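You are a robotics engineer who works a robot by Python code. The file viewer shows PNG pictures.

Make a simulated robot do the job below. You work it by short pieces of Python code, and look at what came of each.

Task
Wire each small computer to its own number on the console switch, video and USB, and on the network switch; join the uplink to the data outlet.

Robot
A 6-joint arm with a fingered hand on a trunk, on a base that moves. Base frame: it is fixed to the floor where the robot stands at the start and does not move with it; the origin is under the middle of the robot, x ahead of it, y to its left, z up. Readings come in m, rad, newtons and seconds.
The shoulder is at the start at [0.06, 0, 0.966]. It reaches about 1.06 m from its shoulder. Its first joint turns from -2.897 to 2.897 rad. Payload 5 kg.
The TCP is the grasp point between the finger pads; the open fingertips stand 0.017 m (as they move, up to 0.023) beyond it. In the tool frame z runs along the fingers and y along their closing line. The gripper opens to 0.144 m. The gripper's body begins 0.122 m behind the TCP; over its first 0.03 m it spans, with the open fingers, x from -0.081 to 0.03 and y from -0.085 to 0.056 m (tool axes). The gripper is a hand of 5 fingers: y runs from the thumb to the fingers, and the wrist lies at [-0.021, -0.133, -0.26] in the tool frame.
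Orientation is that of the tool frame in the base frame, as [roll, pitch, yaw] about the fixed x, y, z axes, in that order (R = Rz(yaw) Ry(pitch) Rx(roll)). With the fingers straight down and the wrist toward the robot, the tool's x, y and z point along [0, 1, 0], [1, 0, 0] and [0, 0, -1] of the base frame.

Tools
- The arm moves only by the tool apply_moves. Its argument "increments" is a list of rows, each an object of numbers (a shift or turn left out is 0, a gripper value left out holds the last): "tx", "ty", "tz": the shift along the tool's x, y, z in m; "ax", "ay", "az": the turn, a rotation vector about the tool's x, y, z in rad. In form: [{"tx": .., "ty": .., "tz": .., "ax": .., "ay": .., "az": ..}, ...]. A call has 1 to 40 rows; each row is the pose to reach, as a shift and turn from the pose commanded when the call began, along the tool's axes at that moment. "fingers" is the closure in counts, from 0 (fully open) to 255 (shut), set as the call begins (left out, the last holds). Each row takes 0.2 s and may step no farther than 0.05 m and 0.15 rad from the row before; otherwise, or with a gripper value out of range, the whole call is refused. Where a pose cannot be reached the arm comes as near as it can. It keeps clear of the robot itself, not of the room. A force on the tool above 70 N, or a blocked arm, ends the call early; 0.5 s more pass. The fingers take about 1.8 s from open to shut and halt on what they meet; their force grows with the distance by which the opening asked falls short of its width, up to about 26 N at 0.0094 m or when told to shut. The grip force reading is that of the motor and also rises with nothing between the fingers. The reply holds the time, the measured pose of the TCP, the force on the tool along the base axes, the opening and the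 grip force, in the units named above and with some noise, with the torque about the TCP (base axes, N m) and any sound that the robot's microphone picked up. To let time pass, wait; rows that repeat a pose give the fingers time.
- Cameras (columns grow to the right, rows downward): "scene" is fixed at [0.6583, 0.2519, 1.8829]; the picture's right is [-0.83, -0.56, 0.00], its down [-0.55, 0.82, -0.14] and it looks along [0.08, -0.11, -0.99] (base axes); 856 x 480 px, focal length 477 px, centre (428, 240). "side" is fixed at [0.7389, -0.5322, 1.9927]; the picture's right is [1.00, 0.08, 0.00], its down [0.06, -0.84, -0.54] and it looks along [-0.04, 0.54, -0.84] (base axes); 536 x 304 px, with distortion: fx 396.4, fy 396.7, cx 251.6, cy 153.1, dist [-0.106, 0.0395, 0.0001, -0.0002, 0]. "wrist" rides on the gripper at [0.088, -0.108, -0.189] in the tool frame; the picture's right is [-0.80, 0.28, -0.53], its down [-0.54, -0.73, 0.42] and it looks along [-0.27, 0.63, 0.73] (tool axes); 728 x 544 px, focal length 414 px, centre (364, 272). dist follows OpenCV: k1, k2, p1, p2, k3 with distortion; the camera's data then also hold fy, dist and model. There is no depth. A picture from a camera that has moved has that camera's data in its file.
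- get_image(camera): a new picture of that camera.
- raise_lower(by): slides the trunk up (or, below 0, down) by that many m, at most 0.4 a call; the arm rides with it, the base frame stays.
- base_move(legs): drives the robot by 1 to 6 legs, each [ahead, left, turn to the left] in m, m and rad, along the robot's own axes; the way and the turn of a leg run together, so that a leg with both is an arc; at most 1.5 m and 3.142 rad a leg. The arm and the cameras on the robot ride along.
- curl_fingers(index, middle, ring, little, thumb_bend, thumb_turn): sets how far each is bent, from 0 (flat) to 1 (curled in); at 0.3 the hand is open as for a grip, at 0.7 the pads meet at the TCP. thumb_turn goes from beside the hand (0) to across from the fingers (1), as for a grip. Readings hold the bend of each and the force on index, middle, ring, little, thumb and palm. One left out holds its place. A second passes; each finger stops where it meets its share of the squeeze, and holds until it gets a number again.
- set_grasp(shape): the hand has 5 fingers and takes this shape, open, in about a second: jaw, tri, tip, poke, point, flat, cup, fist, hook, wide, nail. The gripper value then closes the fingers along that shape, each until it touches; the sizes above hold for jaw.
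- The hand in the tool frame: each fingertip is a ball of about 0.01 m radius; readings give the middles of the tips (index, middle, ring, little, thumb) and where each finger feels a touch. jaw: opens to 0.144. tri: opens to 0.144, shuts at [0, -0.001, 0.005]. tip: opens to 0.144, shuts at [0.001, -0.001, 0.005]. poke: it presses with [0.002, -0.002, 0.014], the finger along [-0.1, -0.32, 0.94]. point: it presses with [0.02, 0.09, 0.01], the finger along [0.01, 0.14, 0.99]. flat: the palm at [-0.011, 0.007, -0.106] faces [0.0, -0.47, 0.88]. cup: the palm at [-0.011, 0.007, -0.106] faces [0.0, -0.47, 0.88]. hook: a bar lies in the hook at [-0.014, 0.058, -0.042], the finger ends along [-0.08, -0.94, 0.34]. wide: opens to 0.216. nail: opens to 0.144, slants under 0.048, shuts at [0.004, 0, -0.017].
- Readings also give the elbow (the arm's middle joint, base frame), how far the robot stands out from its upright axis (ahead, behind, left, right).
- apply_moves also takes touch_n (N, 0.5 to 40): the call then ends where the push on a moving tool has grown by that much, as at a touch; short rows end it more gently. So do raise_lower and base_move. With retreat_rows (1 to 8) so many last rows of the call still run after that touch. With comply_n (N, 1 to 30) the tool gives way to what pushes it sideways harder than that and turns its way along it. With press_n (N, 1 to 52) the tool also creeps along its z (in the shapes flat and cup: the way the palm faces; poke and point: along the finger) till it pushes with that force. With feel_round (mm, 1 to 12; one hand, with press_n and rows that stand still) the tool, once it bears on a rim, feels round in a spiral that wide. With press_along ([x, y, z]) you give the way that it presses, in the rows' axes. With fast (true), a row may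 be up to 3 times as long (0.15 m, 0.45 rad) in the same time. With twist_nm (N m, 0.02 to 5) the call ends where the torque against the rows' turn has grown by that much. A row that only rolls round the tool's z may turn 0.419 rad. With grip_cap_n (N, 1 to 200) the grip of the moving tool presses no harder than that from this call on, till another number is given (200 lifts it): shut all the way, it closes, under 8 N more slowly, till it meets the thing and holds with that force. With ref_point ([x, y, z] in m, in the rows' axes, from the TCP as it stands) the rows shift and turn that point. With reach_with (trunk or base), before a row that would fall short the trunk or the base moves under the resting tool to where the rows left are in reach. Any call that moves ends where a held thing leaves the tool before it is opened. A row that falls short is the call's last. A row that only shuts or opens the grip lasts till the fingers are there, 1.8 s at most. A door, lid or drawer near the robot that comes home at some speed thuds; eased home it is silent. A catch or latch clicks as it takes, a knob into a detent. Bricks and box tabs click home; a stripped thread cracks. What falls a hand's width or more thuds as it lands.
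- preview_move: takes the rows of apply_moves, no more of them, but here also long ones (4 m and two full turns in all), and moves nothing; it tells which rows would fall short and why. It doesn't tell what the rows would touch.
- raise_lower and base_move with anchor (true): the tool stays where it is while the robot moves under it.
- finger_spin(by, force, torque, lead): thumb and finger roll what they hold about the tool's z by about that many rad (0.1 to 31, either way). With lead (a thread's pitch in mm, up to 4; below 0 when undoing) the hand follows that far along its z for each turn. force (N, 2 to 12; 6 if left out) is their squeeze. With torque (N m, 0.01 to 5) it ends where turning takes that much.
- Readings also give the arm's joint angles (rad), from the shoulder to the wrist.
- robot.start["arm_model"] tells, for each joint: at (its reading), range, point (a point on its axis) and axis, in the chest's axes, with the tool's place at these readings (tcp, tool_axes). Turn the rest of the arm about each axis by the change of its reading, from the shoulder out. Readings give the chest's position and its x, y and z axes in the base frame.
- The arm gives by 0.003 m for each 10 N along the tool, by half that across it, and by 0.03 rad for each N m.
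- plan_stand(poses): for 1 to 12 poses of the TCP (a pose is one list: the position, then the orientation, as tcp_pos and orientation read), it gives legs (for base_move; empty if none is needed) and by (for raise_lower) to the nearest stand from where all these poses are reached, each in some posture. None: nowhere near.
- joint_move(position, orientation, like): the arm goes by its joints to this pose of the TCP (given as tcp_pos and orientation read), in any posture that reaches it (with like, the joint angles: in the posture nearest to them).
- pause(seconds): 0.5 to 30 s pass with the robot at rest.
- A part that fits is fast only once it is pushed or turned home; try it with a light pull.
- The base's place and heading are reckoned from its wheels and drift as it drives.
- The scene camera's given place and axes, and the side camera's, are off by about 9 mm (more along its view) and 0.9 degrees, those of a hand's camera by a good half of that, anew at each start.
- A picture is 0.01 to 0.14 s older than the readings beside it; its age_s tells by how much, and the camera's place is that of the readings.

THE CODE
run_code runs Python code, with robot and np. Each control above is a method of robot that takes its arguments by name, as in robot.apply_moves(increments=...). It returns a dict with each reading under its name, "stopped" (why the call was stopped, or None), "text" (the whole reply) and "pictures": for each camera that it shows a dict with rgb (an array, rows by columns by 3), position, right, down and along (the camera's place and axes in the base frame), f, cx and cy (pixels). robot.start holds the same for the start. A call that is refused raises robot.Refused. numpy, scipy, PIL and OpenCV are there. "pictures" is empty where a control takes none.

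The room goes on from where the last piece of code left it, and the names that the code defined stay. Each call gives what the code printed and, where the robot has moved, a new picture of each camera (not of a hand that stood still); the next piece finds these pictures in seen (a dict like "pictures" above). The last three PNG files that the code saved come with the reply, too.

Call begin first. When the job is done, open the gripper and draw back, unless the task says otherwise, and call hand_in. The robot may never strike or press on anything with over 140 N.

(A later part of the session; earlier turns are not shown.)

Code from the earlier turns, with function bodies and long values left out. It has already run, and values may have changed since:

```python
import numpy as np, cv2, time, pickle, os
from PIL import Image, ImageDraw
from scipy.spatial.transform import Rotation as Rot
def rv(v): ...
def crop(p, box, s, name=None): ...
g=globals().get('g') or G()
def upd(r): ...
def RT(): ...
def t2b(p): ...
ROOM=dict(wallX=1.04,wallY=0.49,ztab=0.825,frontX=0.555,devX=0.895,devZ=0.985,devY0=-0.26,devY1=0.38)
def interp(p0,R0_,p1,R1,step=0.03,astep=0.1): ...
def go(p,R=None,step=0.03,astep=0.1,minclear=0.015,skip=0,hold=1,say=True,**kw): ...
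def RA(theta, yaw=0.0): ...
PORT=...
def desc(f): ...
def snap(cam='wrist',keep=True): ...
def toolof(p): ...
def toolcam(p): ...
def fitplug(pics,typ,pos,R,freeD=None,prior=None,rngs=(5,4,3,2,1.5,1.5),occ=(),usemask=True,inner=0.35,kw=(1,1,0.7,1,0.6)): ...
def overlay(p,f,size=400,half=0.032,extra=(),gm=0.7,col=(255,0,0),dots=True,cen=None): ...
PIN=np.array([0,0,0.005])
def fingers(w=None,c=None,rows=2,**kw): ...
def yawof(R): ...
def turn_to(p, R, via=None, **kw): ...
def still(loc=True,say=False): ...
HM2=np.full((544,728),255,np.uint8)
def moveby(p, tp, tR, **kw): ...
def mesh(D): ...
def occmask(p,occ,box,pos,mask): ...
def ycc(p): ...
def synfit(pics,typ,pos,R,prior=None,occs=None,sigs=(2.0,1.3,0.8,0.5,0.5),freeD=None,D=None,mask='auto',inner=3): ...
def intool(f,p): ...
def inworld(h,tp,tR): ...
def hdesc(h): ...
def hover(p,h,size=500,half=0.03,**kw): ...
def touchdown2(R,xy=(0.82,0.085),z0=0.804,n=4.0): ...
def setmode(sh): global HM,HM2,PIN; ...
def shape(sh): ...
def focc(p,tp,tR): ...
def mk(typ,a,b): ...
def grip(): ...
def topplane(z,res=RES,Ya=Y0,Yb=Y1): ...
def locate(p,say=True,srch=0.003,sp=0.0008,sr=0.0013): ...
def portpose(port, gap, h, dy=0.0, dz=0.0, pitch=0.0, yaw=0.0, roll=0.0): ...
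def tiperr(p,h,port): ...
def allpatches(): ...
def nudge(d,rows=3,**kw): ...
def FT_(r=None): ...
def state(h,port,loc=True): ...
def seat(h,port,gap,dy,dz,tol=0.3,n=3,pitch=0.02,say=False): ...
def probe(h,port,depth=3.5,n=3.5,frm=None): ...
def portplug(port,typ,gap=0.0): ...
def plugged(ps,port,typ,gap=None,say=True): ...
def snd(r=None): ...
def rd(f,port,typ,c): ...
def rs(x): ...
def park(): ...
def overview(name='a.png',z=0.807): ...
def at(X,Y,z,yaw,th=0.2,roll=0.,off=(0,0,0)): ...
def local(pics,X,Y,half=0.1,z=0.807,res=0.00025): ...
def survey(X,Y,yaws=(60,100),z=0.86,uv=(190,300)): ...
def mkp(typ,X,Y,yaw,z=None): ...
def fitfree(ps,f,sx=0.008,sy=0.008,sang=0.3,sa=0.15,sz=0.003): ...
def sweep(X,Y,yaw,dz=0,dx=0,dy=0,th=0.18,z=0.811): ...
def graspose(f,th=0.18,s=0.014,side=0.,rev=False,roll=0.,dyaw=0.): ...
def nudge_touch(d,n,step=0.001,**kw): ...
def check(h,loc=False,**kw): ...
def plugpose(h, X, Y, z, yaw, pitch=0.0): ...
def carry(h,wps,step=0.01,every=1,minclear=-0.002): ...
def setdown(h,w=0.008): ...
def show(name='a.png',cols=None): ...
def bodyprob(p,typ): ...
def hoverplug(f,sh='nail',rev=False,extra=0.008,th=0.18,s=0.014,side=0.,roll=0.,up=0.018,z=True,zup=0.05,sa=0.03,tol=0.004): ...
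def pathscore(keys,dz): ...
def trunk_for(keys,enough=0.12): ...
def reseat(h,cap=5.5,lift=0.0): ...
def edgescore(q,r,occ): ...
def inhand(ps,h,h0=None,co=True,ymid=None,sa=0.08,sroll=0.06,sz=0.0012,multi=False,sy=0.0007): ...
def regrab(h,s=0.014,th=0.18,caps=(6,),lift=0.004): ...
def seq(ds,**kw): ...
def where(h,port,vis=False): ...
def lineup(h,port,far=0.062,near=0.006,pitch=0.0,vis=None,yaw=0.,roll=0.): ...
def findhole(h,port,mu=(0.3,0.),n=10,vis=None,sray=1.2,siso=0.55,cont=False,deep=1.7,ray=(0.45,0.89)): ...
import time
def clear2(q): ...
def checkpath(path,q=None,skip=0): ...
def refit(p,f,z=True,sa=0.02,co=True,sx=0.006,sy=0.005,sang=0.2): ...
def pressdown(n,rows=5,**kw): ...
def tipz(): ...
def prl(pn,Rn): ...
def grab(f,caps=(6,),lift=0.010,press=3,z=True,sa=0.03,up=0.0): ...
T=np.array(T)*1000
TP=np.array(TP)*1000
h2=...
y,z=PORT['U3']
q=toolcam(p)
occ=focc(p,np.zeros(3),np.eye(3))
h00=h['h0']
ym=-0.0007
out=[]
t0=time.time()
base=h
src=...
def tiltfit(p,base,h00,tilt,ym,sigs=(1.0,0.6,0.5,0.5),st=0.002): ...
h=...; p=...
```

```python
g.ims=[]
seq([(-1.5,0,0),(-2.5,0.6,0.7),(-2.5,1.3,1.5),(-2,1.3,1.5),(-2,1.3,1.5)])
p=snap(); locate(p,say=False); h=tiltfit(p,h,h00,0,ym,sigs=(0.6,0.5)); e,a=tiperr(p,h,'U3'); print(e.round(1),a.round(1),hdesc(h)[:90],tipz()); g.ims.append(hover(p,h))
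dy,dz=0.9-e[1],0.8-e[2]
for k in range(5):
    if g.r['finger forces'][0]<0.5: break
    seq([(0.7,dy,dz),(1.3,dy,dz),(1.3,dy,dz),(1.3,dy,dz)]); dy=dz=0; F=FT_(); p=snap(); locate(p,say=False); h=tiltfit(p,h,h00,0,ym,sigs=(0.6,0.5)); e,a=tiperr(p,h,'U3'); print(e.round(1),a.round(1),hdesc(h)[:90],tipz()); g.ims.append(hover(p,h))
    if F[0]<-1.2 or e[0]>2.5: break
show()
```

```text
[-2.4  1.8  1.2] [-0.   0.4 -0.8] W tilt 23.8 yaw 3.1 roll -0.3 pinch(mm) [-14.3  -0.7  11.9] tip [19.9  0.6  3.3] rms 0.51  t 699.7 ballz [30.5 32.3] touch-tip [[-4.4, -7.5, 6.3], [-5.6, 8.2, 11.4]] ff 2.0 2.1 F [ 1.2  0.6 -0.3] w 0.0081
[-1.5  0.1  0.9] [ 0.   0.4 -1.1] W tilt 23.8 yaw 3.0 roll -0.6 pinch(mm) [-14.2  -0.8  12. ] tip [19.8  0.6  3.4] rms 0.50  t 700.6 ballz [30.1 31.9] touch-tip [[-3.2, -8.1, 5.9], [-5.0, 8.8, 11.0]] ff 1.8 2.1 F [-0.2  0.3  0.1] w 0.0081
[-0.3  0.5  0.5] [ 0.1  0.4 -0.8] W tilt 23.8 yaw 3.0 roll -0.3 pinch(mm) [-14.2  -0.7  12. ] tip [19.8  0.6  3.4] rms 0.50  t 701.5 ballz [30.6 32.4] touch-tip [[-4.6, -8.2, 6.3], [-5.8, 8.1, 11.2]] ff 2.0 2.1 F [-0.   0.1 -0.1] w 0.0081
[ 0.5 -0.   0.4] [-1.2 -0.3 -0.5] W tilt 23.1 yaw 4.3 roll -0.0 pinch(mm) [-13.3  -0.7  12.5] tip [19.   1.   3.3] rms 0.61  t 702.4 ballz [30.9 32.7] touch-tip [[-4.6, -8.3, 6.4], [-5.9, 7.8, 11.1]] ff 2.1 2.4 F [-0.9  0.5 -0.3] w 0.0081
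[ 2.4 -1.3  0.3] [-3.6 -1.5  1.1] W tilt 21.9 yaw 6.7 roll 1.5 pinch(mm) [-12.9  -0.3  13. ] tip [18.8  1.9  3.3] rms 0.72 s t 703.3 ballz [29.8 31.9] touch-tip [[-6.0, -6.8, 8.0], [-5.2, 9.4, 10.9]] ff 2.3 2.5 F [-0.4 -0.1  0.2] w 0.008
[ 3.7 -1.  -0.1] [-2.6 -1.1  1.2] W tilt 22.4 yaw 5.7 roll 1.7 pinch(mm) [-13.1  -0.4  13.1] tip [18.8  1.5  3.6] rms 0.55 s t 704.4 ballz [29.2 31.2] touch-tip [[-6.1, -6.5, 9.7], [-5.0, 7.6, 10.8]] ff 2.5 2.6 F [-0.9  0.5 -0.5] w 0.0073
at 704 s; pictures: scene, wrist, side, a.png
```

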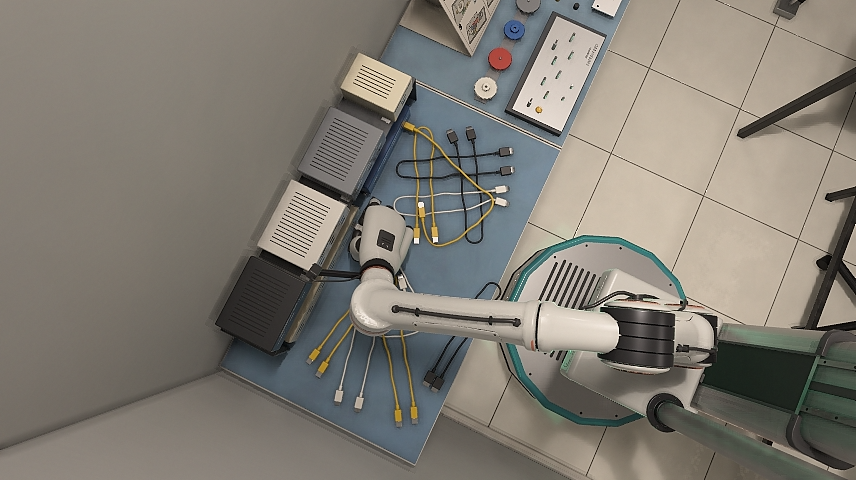

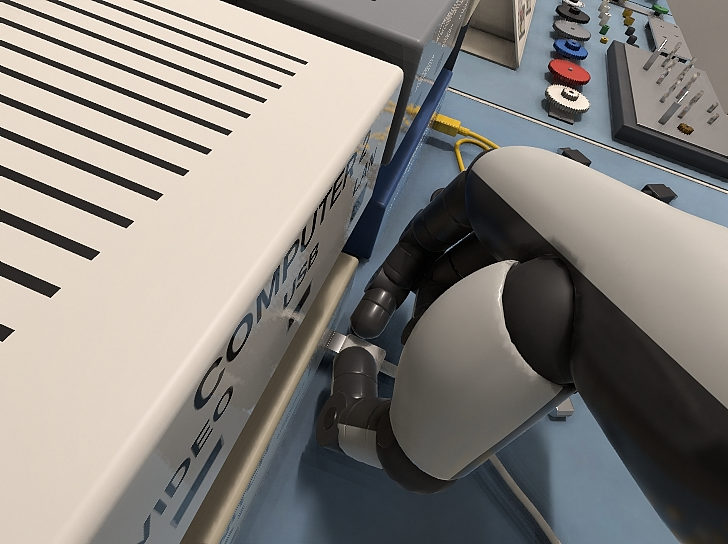

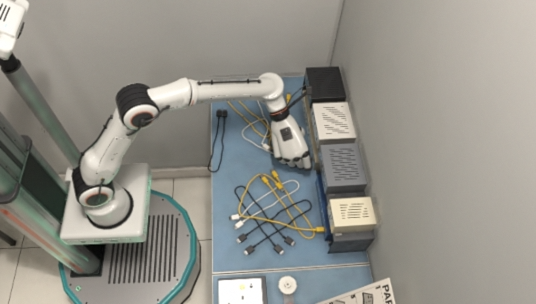

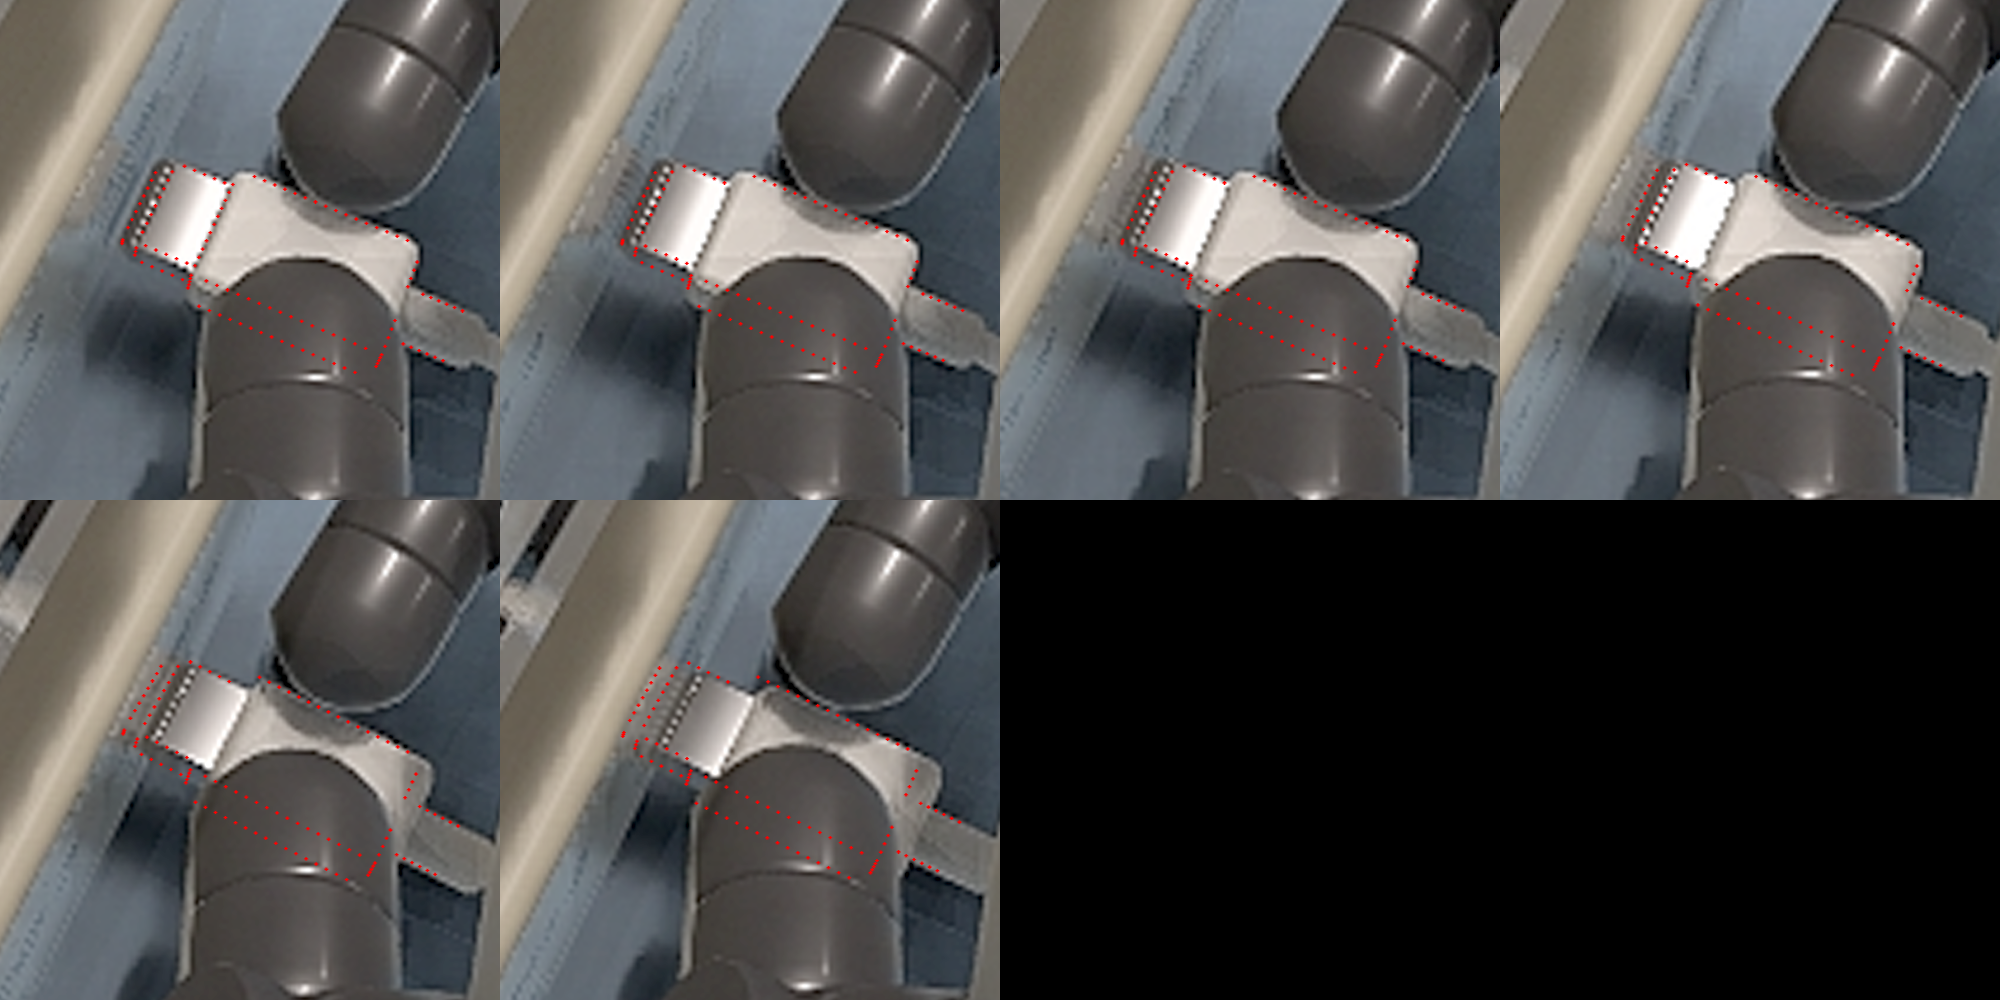

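```python
g.ims=[]
go(g.p+RT()@[-0.012,0,-0.010],step=0.003,minclear=-0.02,say=False,hold=0); print(tipz())
go(g.p+RT()@[-0.06,0,-0.001],step=0.005,minclear=-0.02,say=False); print(tipz())
nudge_touch([0,0,-0.009],3.0); print(tipz()); g.ims.append(crop(snap(),(250,250,450,450),2.5))
fingers(0.024,rows=3,grip_cap_n=200); nudge([0,0,0.02]); p=still(); g.ims.append(crop(p,(250,250,450,450),2.5)); show()
```

```text
t 705.9 ballz [19.  21.3] touch-tip [[-5.8, -7.5, 7.8], [-4.8, 7.6, 11.1]] ff 3.2 3.1 F [ 0.  -0.6  0. ] w 0.0073
t 709.0 ballz [18.2 20.5] touch-tip [[-5.5, -8.4, 8.5], [-4.5, 7.3, 10.5]] ff 3.1 3.1 F [ 0.4 -0.6  0.4] w 0.0073
t 711.4 ballz [14.8 15.1] touch-tip [[-5.1, -6.8, 8.4], [-6.1, 8.4, 10.8]] ff 6.8 6.0 F [-0.2 -1.3  1.3] w 0.008
at 714 s; pictures: scene, wrist, side, a.png
```

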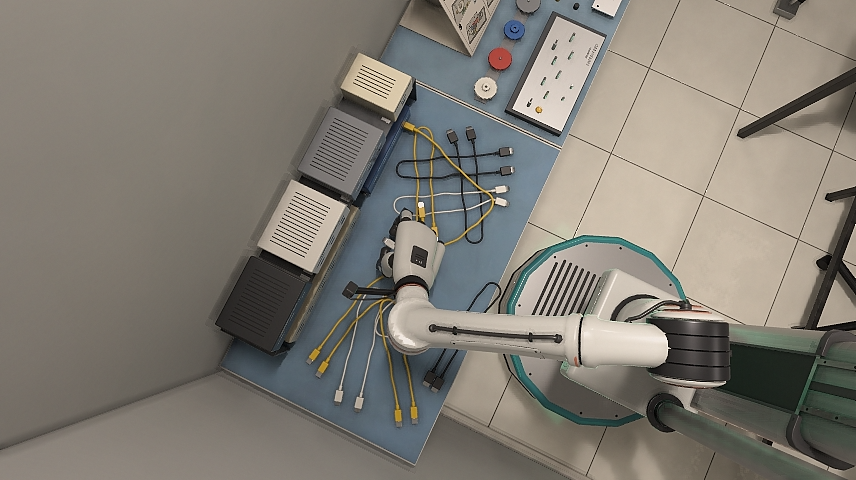

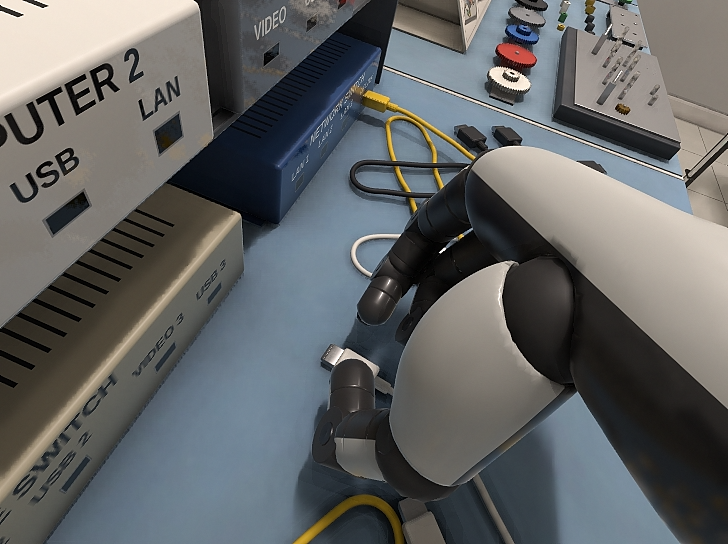

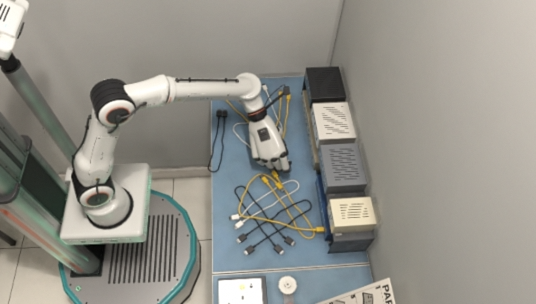

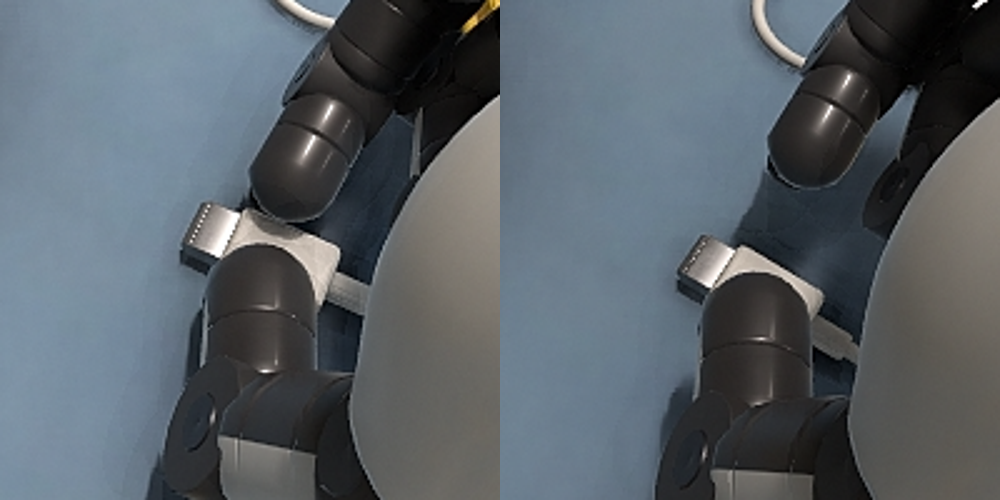

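```python
park(); po=overview()
```

```text
at 721 s; pictures: scene, wrist, side, a.png
```

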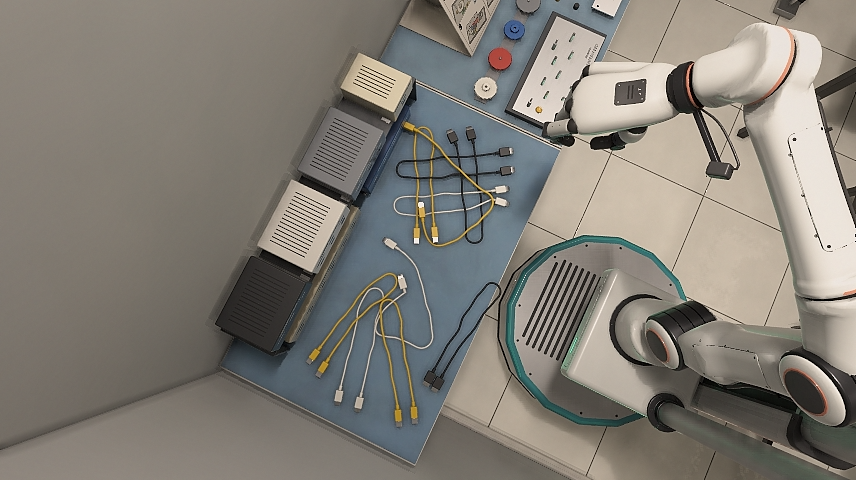

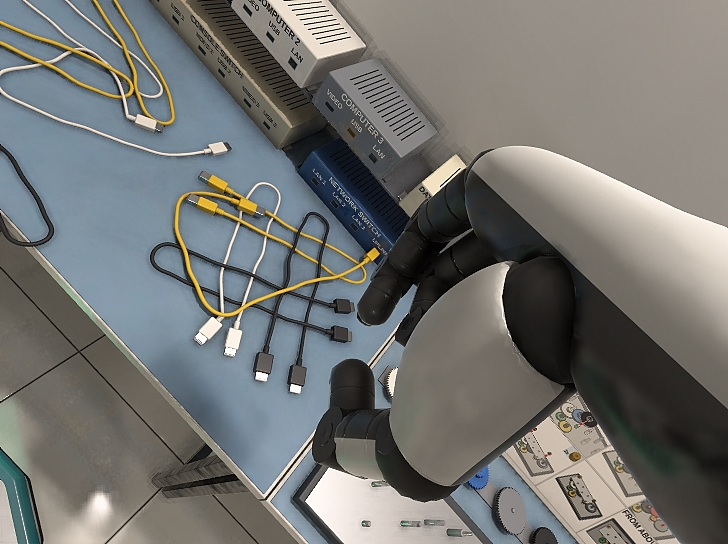

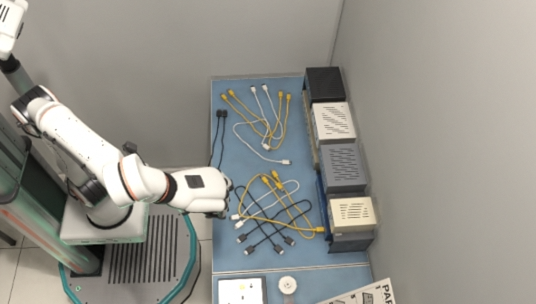

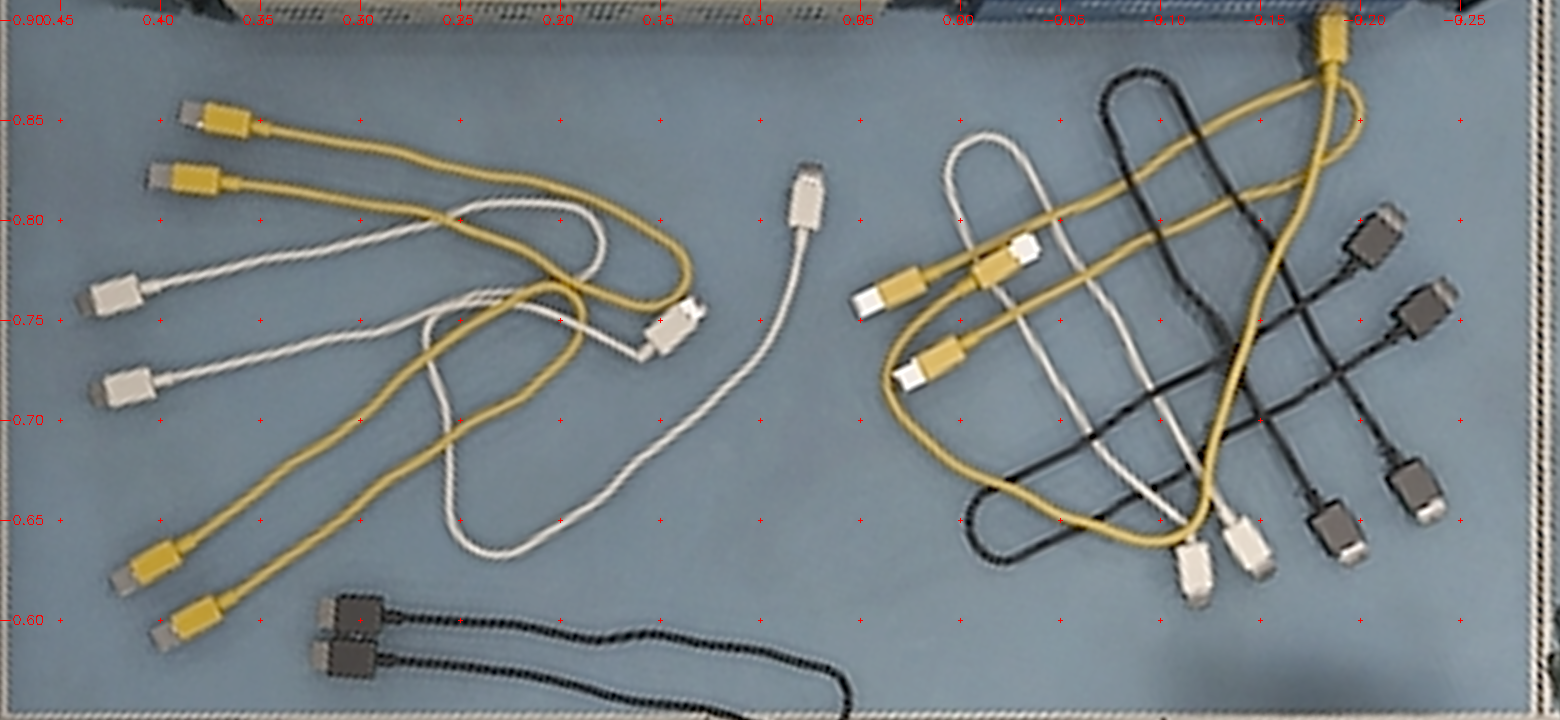

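```python
g.ims=[]
fY=mkp('Y',0.761,0.041,114); fW=mkp('W',0.820,0.077,-8)
tp,tR=graspose(fY,0.42,0.012,0,True); print(trunk_for([(tp+[0,0,0.05],tR),(tp,tR)]))
turn_to(t2b((0.72,0.03,0.95)),RA(0.42,0.0),say=False)
fY=hoverplug(fY,rev=True,th=0.42,s=0.012,up=0.022,tol=0.007); im=g.ims; pY=g.hp
fW=hoverplug(fW,th=0.42,s=0.0135,tol=0.007); g.ims=im+g.ims+[Image.fromarray(pY['rgb']).resize((669,500))]; show()
```

```text
trunk -0.01 [(np.float64(-1.01), 0.82), (np.float64(-0.06), 0.87), (np.float64(0.2), 0.92), (np.float64(0.37), 0.97), (np.float64(0.45), 1.03), (np.float64(0.35), 1.1)]
0.4481681282075582
hover Y pos [0.7613 0.0406 0.8059] yaw/pitch/roll [113.5   0.4  -1.1] n 1 rms 0.58 sd [0.17 0.12 0.28] moved 0.0005 0.02 edge 49 loc None w 0.0211
hover W pos [0.8195 0.0748 0.8046] yaw/pitch/roll [-8.1  0.2  1.6] n 1 rms 0.60 sd [0.12 0.19 0.27] moved 0.0023 0.03 edge 53 loc (18, 1.07, array([-0.2, -1.3, -0.8,  0.5, -0.9,  0.3])) w 0.0226
at 741 s; pictures: scene, wrist, side
```

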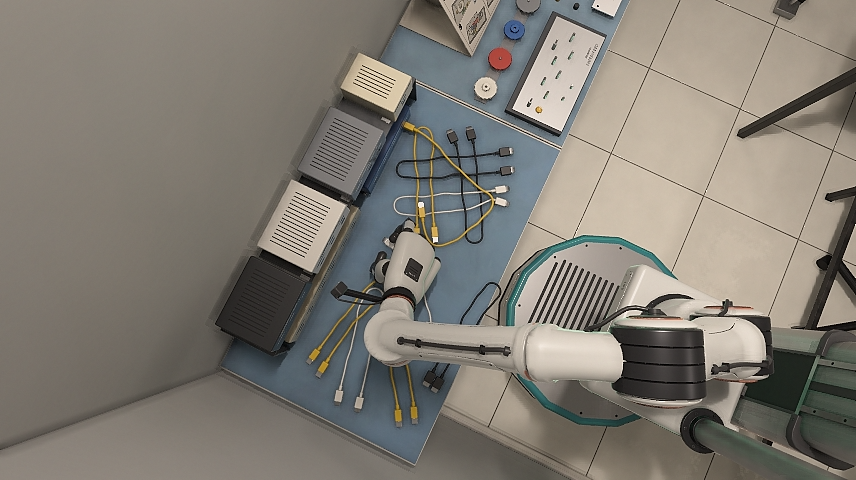

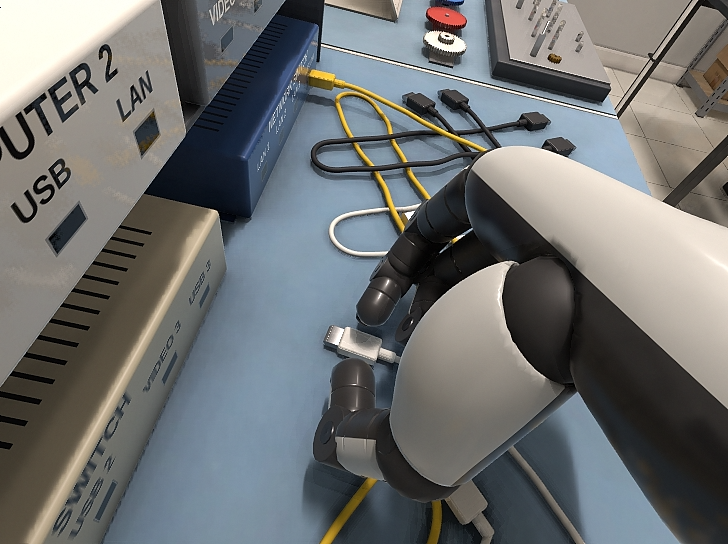

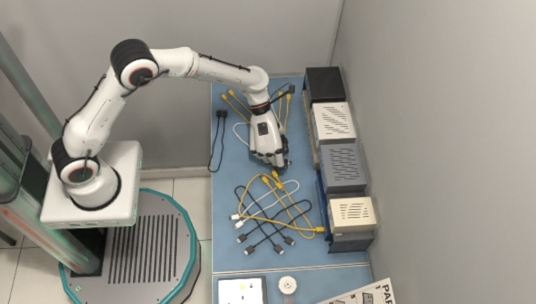

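```python
g.ims=[]
fW=hoverplug(fW,th=0.15,s=0.0135,tol=0.007,zup=0.03)
h=grab(fW,caps=(5,10),lift=0.014)
def overped(h,fP,dz,rev,s0=0.012):
    # tool pose with the held plug dz above the top of plug fP
    yaw=yawof(fP['R'])+(np.pi if rev else 0); Rp=RT()@rv([0,0,yaw]); tR=Rp@h['h0']['R'].T
    c=fP['pos']+fP['R'][:,0]*(-s0); c[2]=fP['pos'][2]+fP['D'][2]/2+h['D'][2]/2+dz
    pc=h['R'].T@(PIN-h['pos']); cw=h['pos']+h['R'][:,0]*pc[0]
    return c-tR@cw,tR
tp,tR=overped(h,fY,0.006,True)
print(checkpath(interp(g.p,g.R,tp,tR)))
show('b.png')
```

```text
hover W pos [0.8199 0.0747 0.8048] yaw/pitch/roll [-9.4  1.2  0.3] n 1 rms 0.41 sd [0.13 0.18 0.28] moved 0.0005 0.04 edge 58 loc (7, 0.57, array([ 0.3, -0.2,  0. ,  0.3,  0.1,  0.3])) w 0.0226
down t 749.1 ballz [ 8.  10.3] touch-tip [[-5.1, -4.4, 8.9], [-5.7, 8.1, 11.0]] ff 1.2 2.3 F [0.1 0.2 2.7] w 0.0239 [1.2, 0.1, 0.0, 0.1, 2.3, 0.0]
height fix -0.0001
open  W tilt 10.3 yaw 0.4 roll 1.1 pinch(mm) [-14.7  -2.7   5.2] tip [25.8 -2.6 -7.7] rms 0.40 sd [0.11 0.18 0.26 0.86 0.92 0.59]
shut  W tilt 8.9 yaw 0.6 roll 1.6 pinch(mm) [-14.4  -0.7   5.4] tip [25.7 -0.6 -8. ] rms 0.48 sd [0.19 0.25 0.37 0.98 0.94 0.62] 
 t 751.3 ballz [8.4 9.4] touch-tip [[-1.5, -6.2, 3.4], [-1.9, 8.9, 6.4]] ff 9.7 9.2 F [ 0.1 -0.4  2.7] w 0.0106
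held  W tilt 8.1 yaw 0.5 roll 1.0 pinch(mm) [-14.1  -0.8   6. ] tip [25.4 -0.7 -7.8] rms 0.49 sd [0.2  0.3  0.45 1.03 0.9  0.59] ff 8.0 7.6 w 0.0101
t 753.0 ballz [22.1 23.8] touch-tip [[-1.2, -6.3, 2.7], [-1.5, 8.3, 5.4]] ff 8.0 7.6 F [-0.   0.3  0.1] w 0.0101
{'q': array([-0.2208,  0.9911,  0.    ,  0.9993, -1.062 ,  2.2451,  2.2075]), 'err': 0.0, 'lim': 0.617, 'jump': 0.084, 'clear': (np.float64(0.0133), 'hand(0.003, 0.018, -0.016)', 'table')}
at 753 s; pictures: scene, wrist, side, b.png
```

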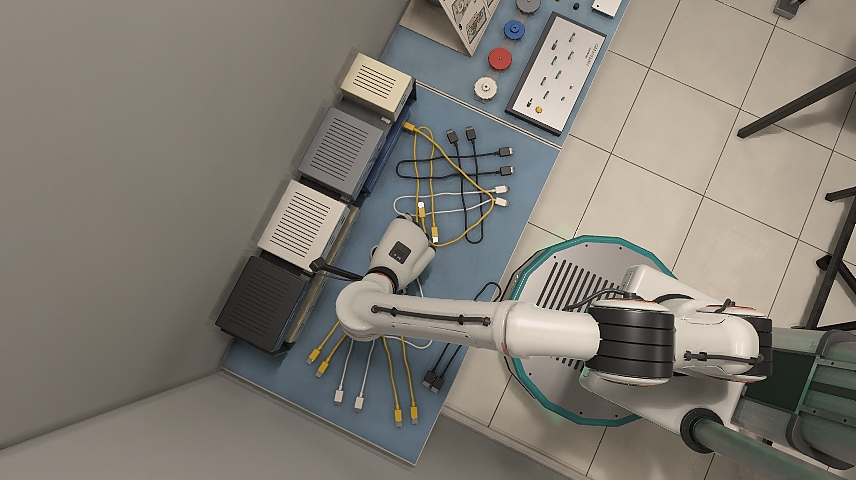

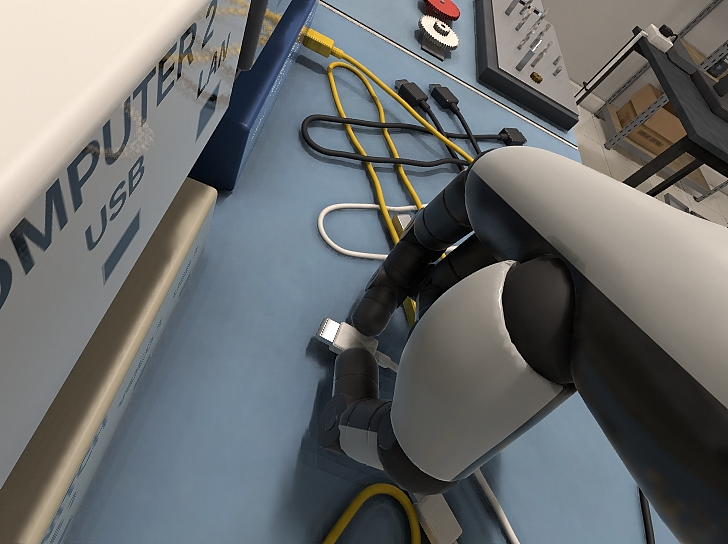

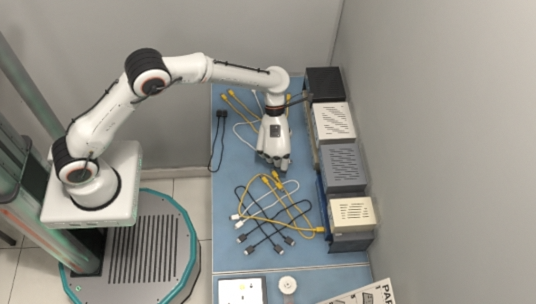

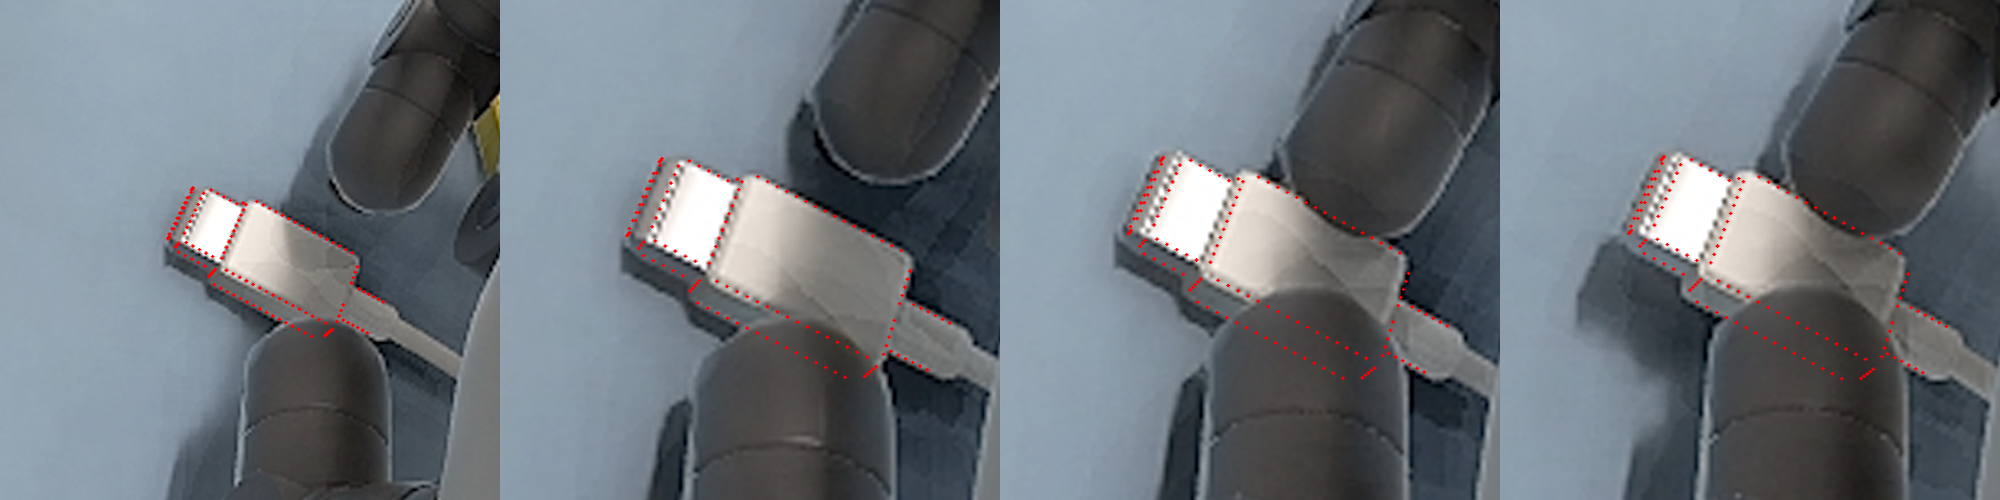

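```python
g.ims=[]
go(tp+[0,0,0.004],tR,step=0.006,astep=0.06,minclear=0.0,say=False); h=check(h); print(tipz()); p=g.lastp
g.ims.append(overlay(p,fY,500,0.03,col=(0,255,0)))
show()
```

```text
held  W tilt 8.7 yaw -0.0 roll 1.7 pinch(mm) [-14.8  -1.2   5.4] tip [26.1 -1.4 -8. ] rms 0.35 sd [0.18 0.29 0.46 1.05 0.87 0.59] ff 8.0 7.7 w 0.0101
t 757.4 ballz [26.3 27.6] touch-tip [[-0.9, -6.3, 2.6], [-1.6, 8.3, 5.1]] ff 8.0 7.7 F [-0.1  0.  -0. ] w 0.0101
at 757 s; pictures: scene, wrist, side, a.png
```

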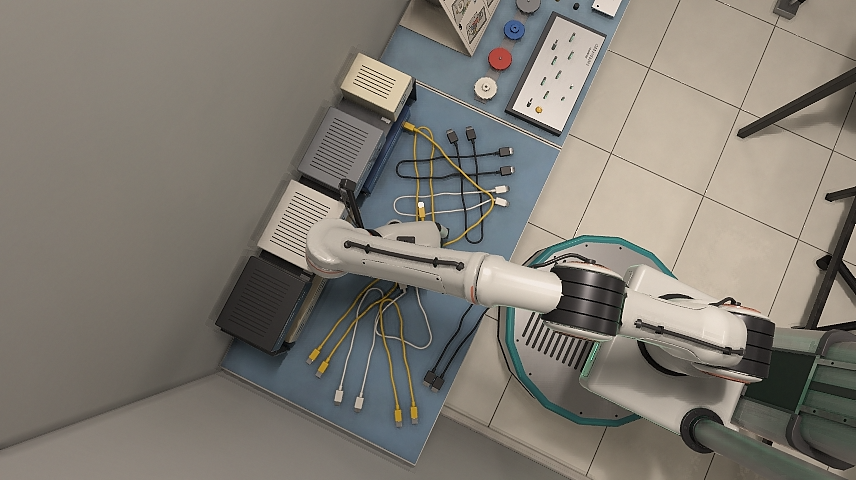

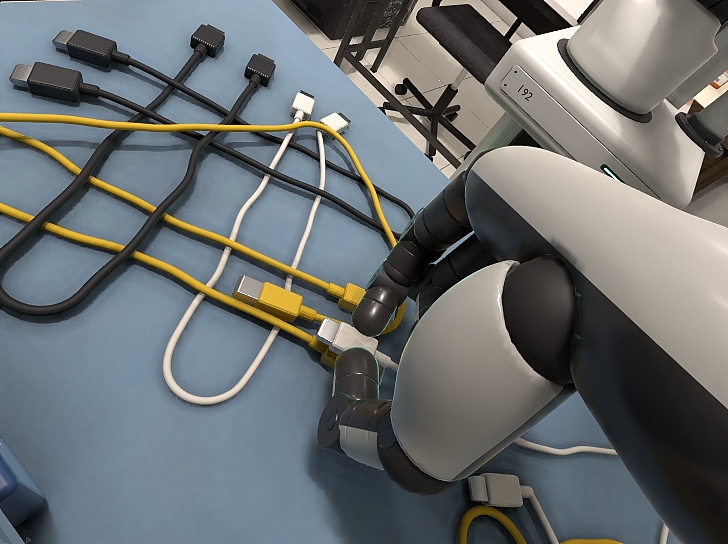

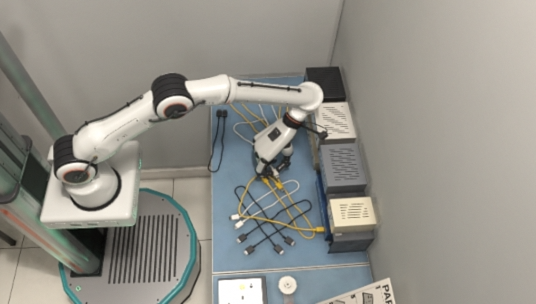

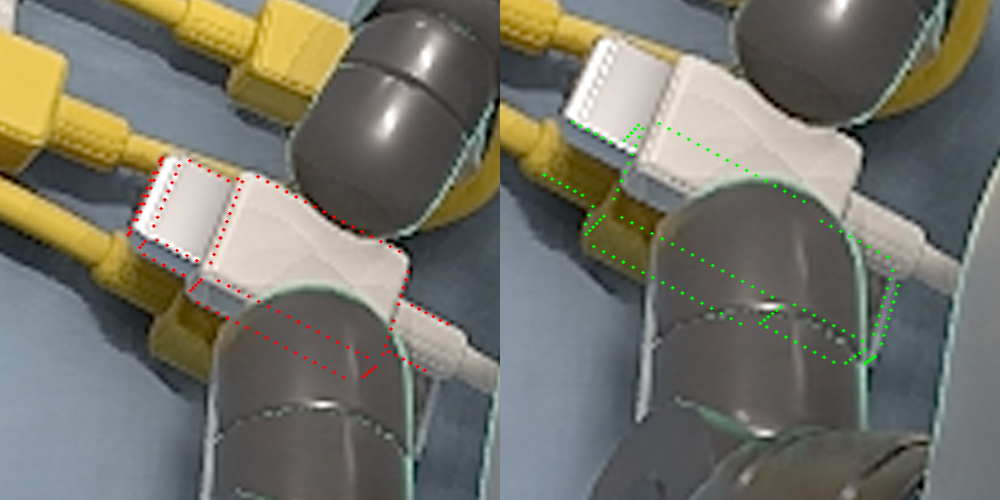

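```python
g.ims=[]
tp,tR=overped(h,fY,0.002,True); moveby(p,tp,tR,step=0.003,minclear=-0.01,say=False)
p=still(); a,A=toolof(p); print('err',(RT().T@(a-tp)*1000).round(1),tipz()); g.ims.append(overlay(p,fY,500,0.03,col=(0,255,0)))
d=RT().T@(tp-a); seq([(d[0]*1000,d[1]*1000,0)]*2)
nudge_touch([0,0,-0.005],2.5); print(tipz()); p=snap(); g.ims.append(hover(p,h))
fingers(0.0155,rows=3); print(tipz()); p=snap(); g.ims.append(hover(p,h))
z=np.mean([(g.p+g.R@np.array(g.r['fingertips'][i]))[2] for i in (0,4)])-ROOM['ztab']
nudge_touch([0,0,-(z-0.0125)-0.001],3.0); print(tipz(),g.r['stopped']); p=snap(); g.ims.append(hover(p,h)); show()
```

```text
err [0.9 0.9 0.2] t 758.8 ballz [20.7 21.5] touch-tip [[0.1, -6.8, 3.4], [-1.2, 8.6, 5.3]] ff 8.0 7.7 F [-0.3  0.3 -0.2] w 0.0101
t 760.6 ballz [20.1 21.2] touch-tip [[-0.7, -7.5, 2.4], [-0.8, 8.4, 4.0]] ff 8.5 8.5 F [ 0.2 -0.4  1.4] w 0.0102
t 762.1 ballz [19.8 21.3] touch-tip [None, None] ff 0.0 0.0 F [ 0.2 -0.3  0.4] w 0.0152
t 764.4 ballz [14.8 16.3] touch-tip [[-1.9, 10.1, 4.7], None] ff 0.8 0.3 F [0.7 0.1 1. ] w 0.0155 stopped in row 9: the force on the tool changed by as much as was asked; the commanded pose now lies on the row's line, as far along as the tool got
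at 764 s; pictures: scene, wrist, side, a.png
```

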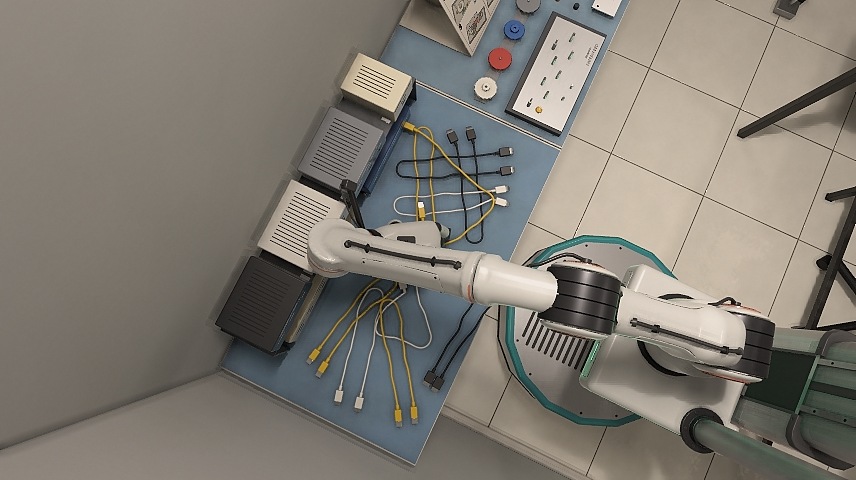

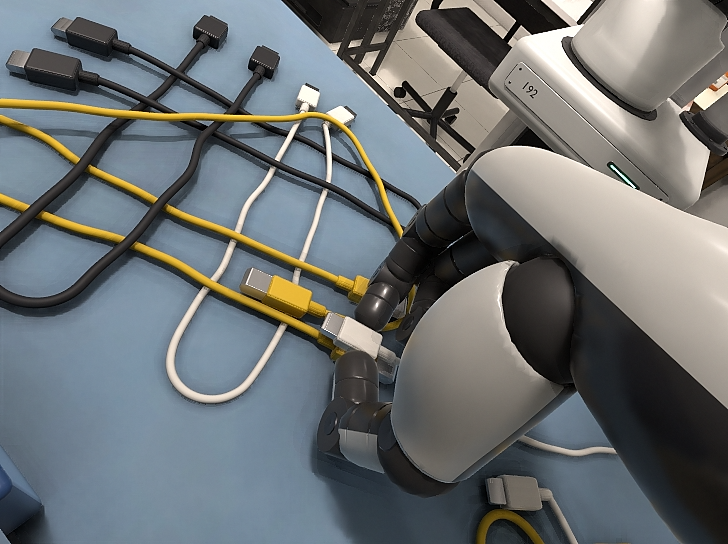

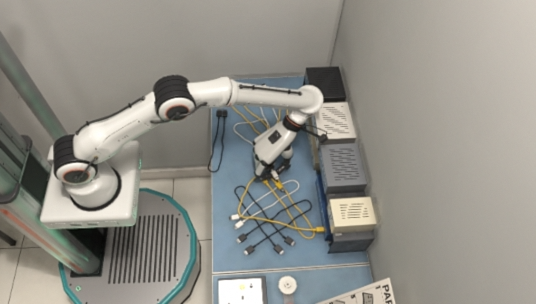

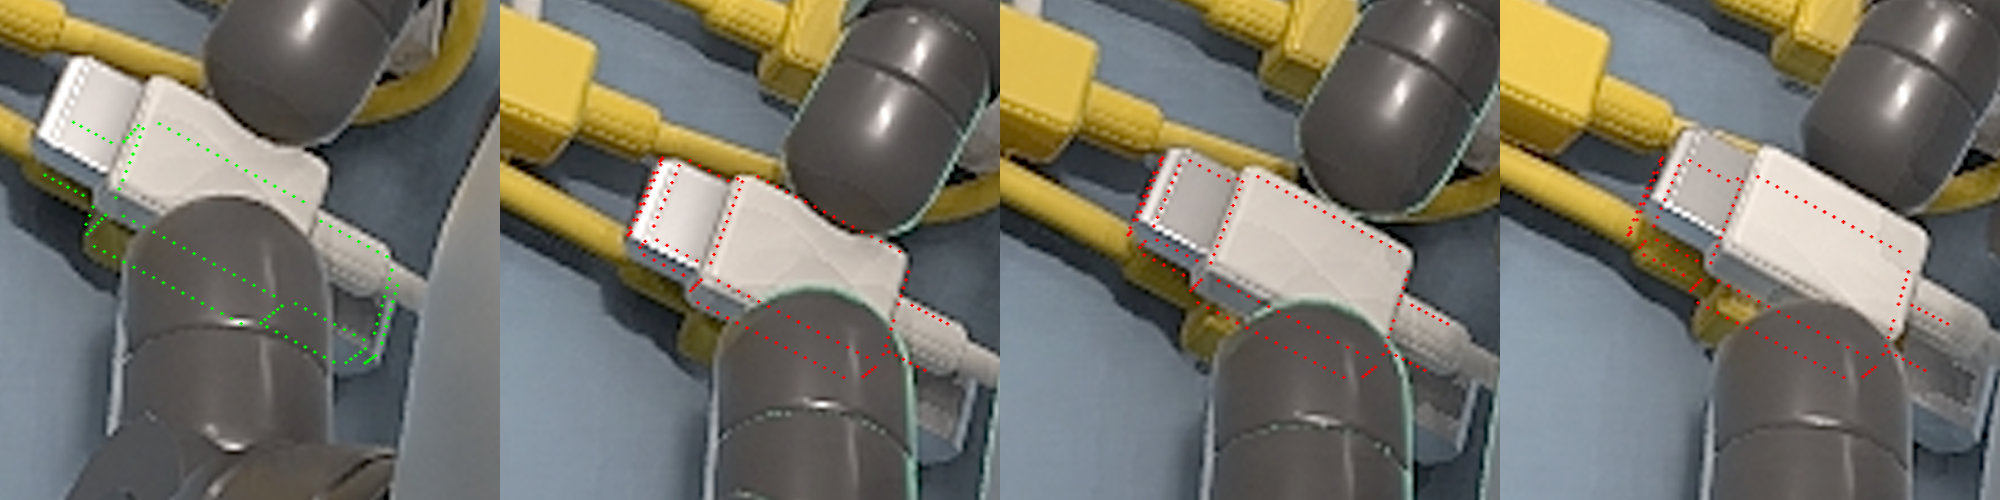

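```python
g.ims=[]
pressdown(4,5); print(tipz())
p=snap(); f=inworld(h,*toolof(p)); f['pos'][2]=ROOM['ztab']+0.0096+0.0037; f=refit(p,f,z=f['pos'][2]+0.0004,sa=0.05); print(desc(f)); h0=intool(f,p); h0.pop('h0',None); print(hdesc(h0)); g.ims.append(hover(p,h0))
for c in (5,10,16):
    fingers(c=255,rows=3,grip_cap_n=c); print(c,tipz())
p=snap(); h=inhand(p,h0,h0,sz=0.0005,multi=True); print(hdesc(h)); g.ims.append(hover(p,h))
go(g.p+[0,0,0.012],step=0.004,minclear=-0.02,say=False); h=check(h); print(tipz()); show()
```

```text
t 765.6 ballz [14.  15.5] touch-tip [[-1.2, 13.9, 4.3], None] ff 4.2 0.3 F [0.2 0.1 3.4] w 0.0156
W pos [0.7704 0.0147 0.8148] yaw/pitch/roll [-66.3   0.1  -2.2] n 1 rms 0.33 sd [0.18 0.08 0.27]
W tilt 9.1 yaw 0.6 roll -0.3 pinch(mm) [-14.9   0.4   0.9] tip [ 26.9   0.6 -12.3] rms 0.33 sd [0.18 0.08 0.27 0.96 0.84 0.5 ]
5 t 766.7 ballz [13.4 13.7] touch-tip [[-0.3, -2.0, 1.3], [-0.1, 10.3, 2.1]] ff 6.2 5.4 F [0.4 0.4 4.1] w 0.0117
10 t 767.5 ballz [13.2 13.5] touch-tip [[-0.9, -5.6, -0.2], [0.3, 10.0, 0.2]] ff 9.4 9.3 F [0.3 0.5 2.8] w 0.0113
16 t 768.2 ballz [13.1 14. ] touch-tip [[-0.2, -3.8, 0.2], [-0.3, 7.9, 0.5]] ff 15.4 14.1 F [0.4 0.1 2.4] w 0.0108
W tilt 8.9 yaw -2.8 roll 2.1 pinch(mm) [-15.    0.6   0.5] tip [ 27.   -0.6 -12.8] rms 0.29 sd [0.17 0.25 0.37 0.97 0.74 0.52]
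held  W tilt 9.1 yaw -2.9 roll 3.0 pinch(mm) [-15.    0.4   0.1] tip [ 27.   -0.8 -13.1] rms 0.34 sd [0.2  0.32 0.47 0.91 0.78 0.57] ff 13.6 13.6 w 0.0105
t 769.9 ballz [26.2 26.3] touch-tip [[-0.9, -7.1, 0.8], [0.8, 7.9, -0.2]] ff 13.6 13.6 F [-0.1 -0.2 -0.1] w 0.0105
at 770 s; pictures: scene, wrist, side, a.png
```

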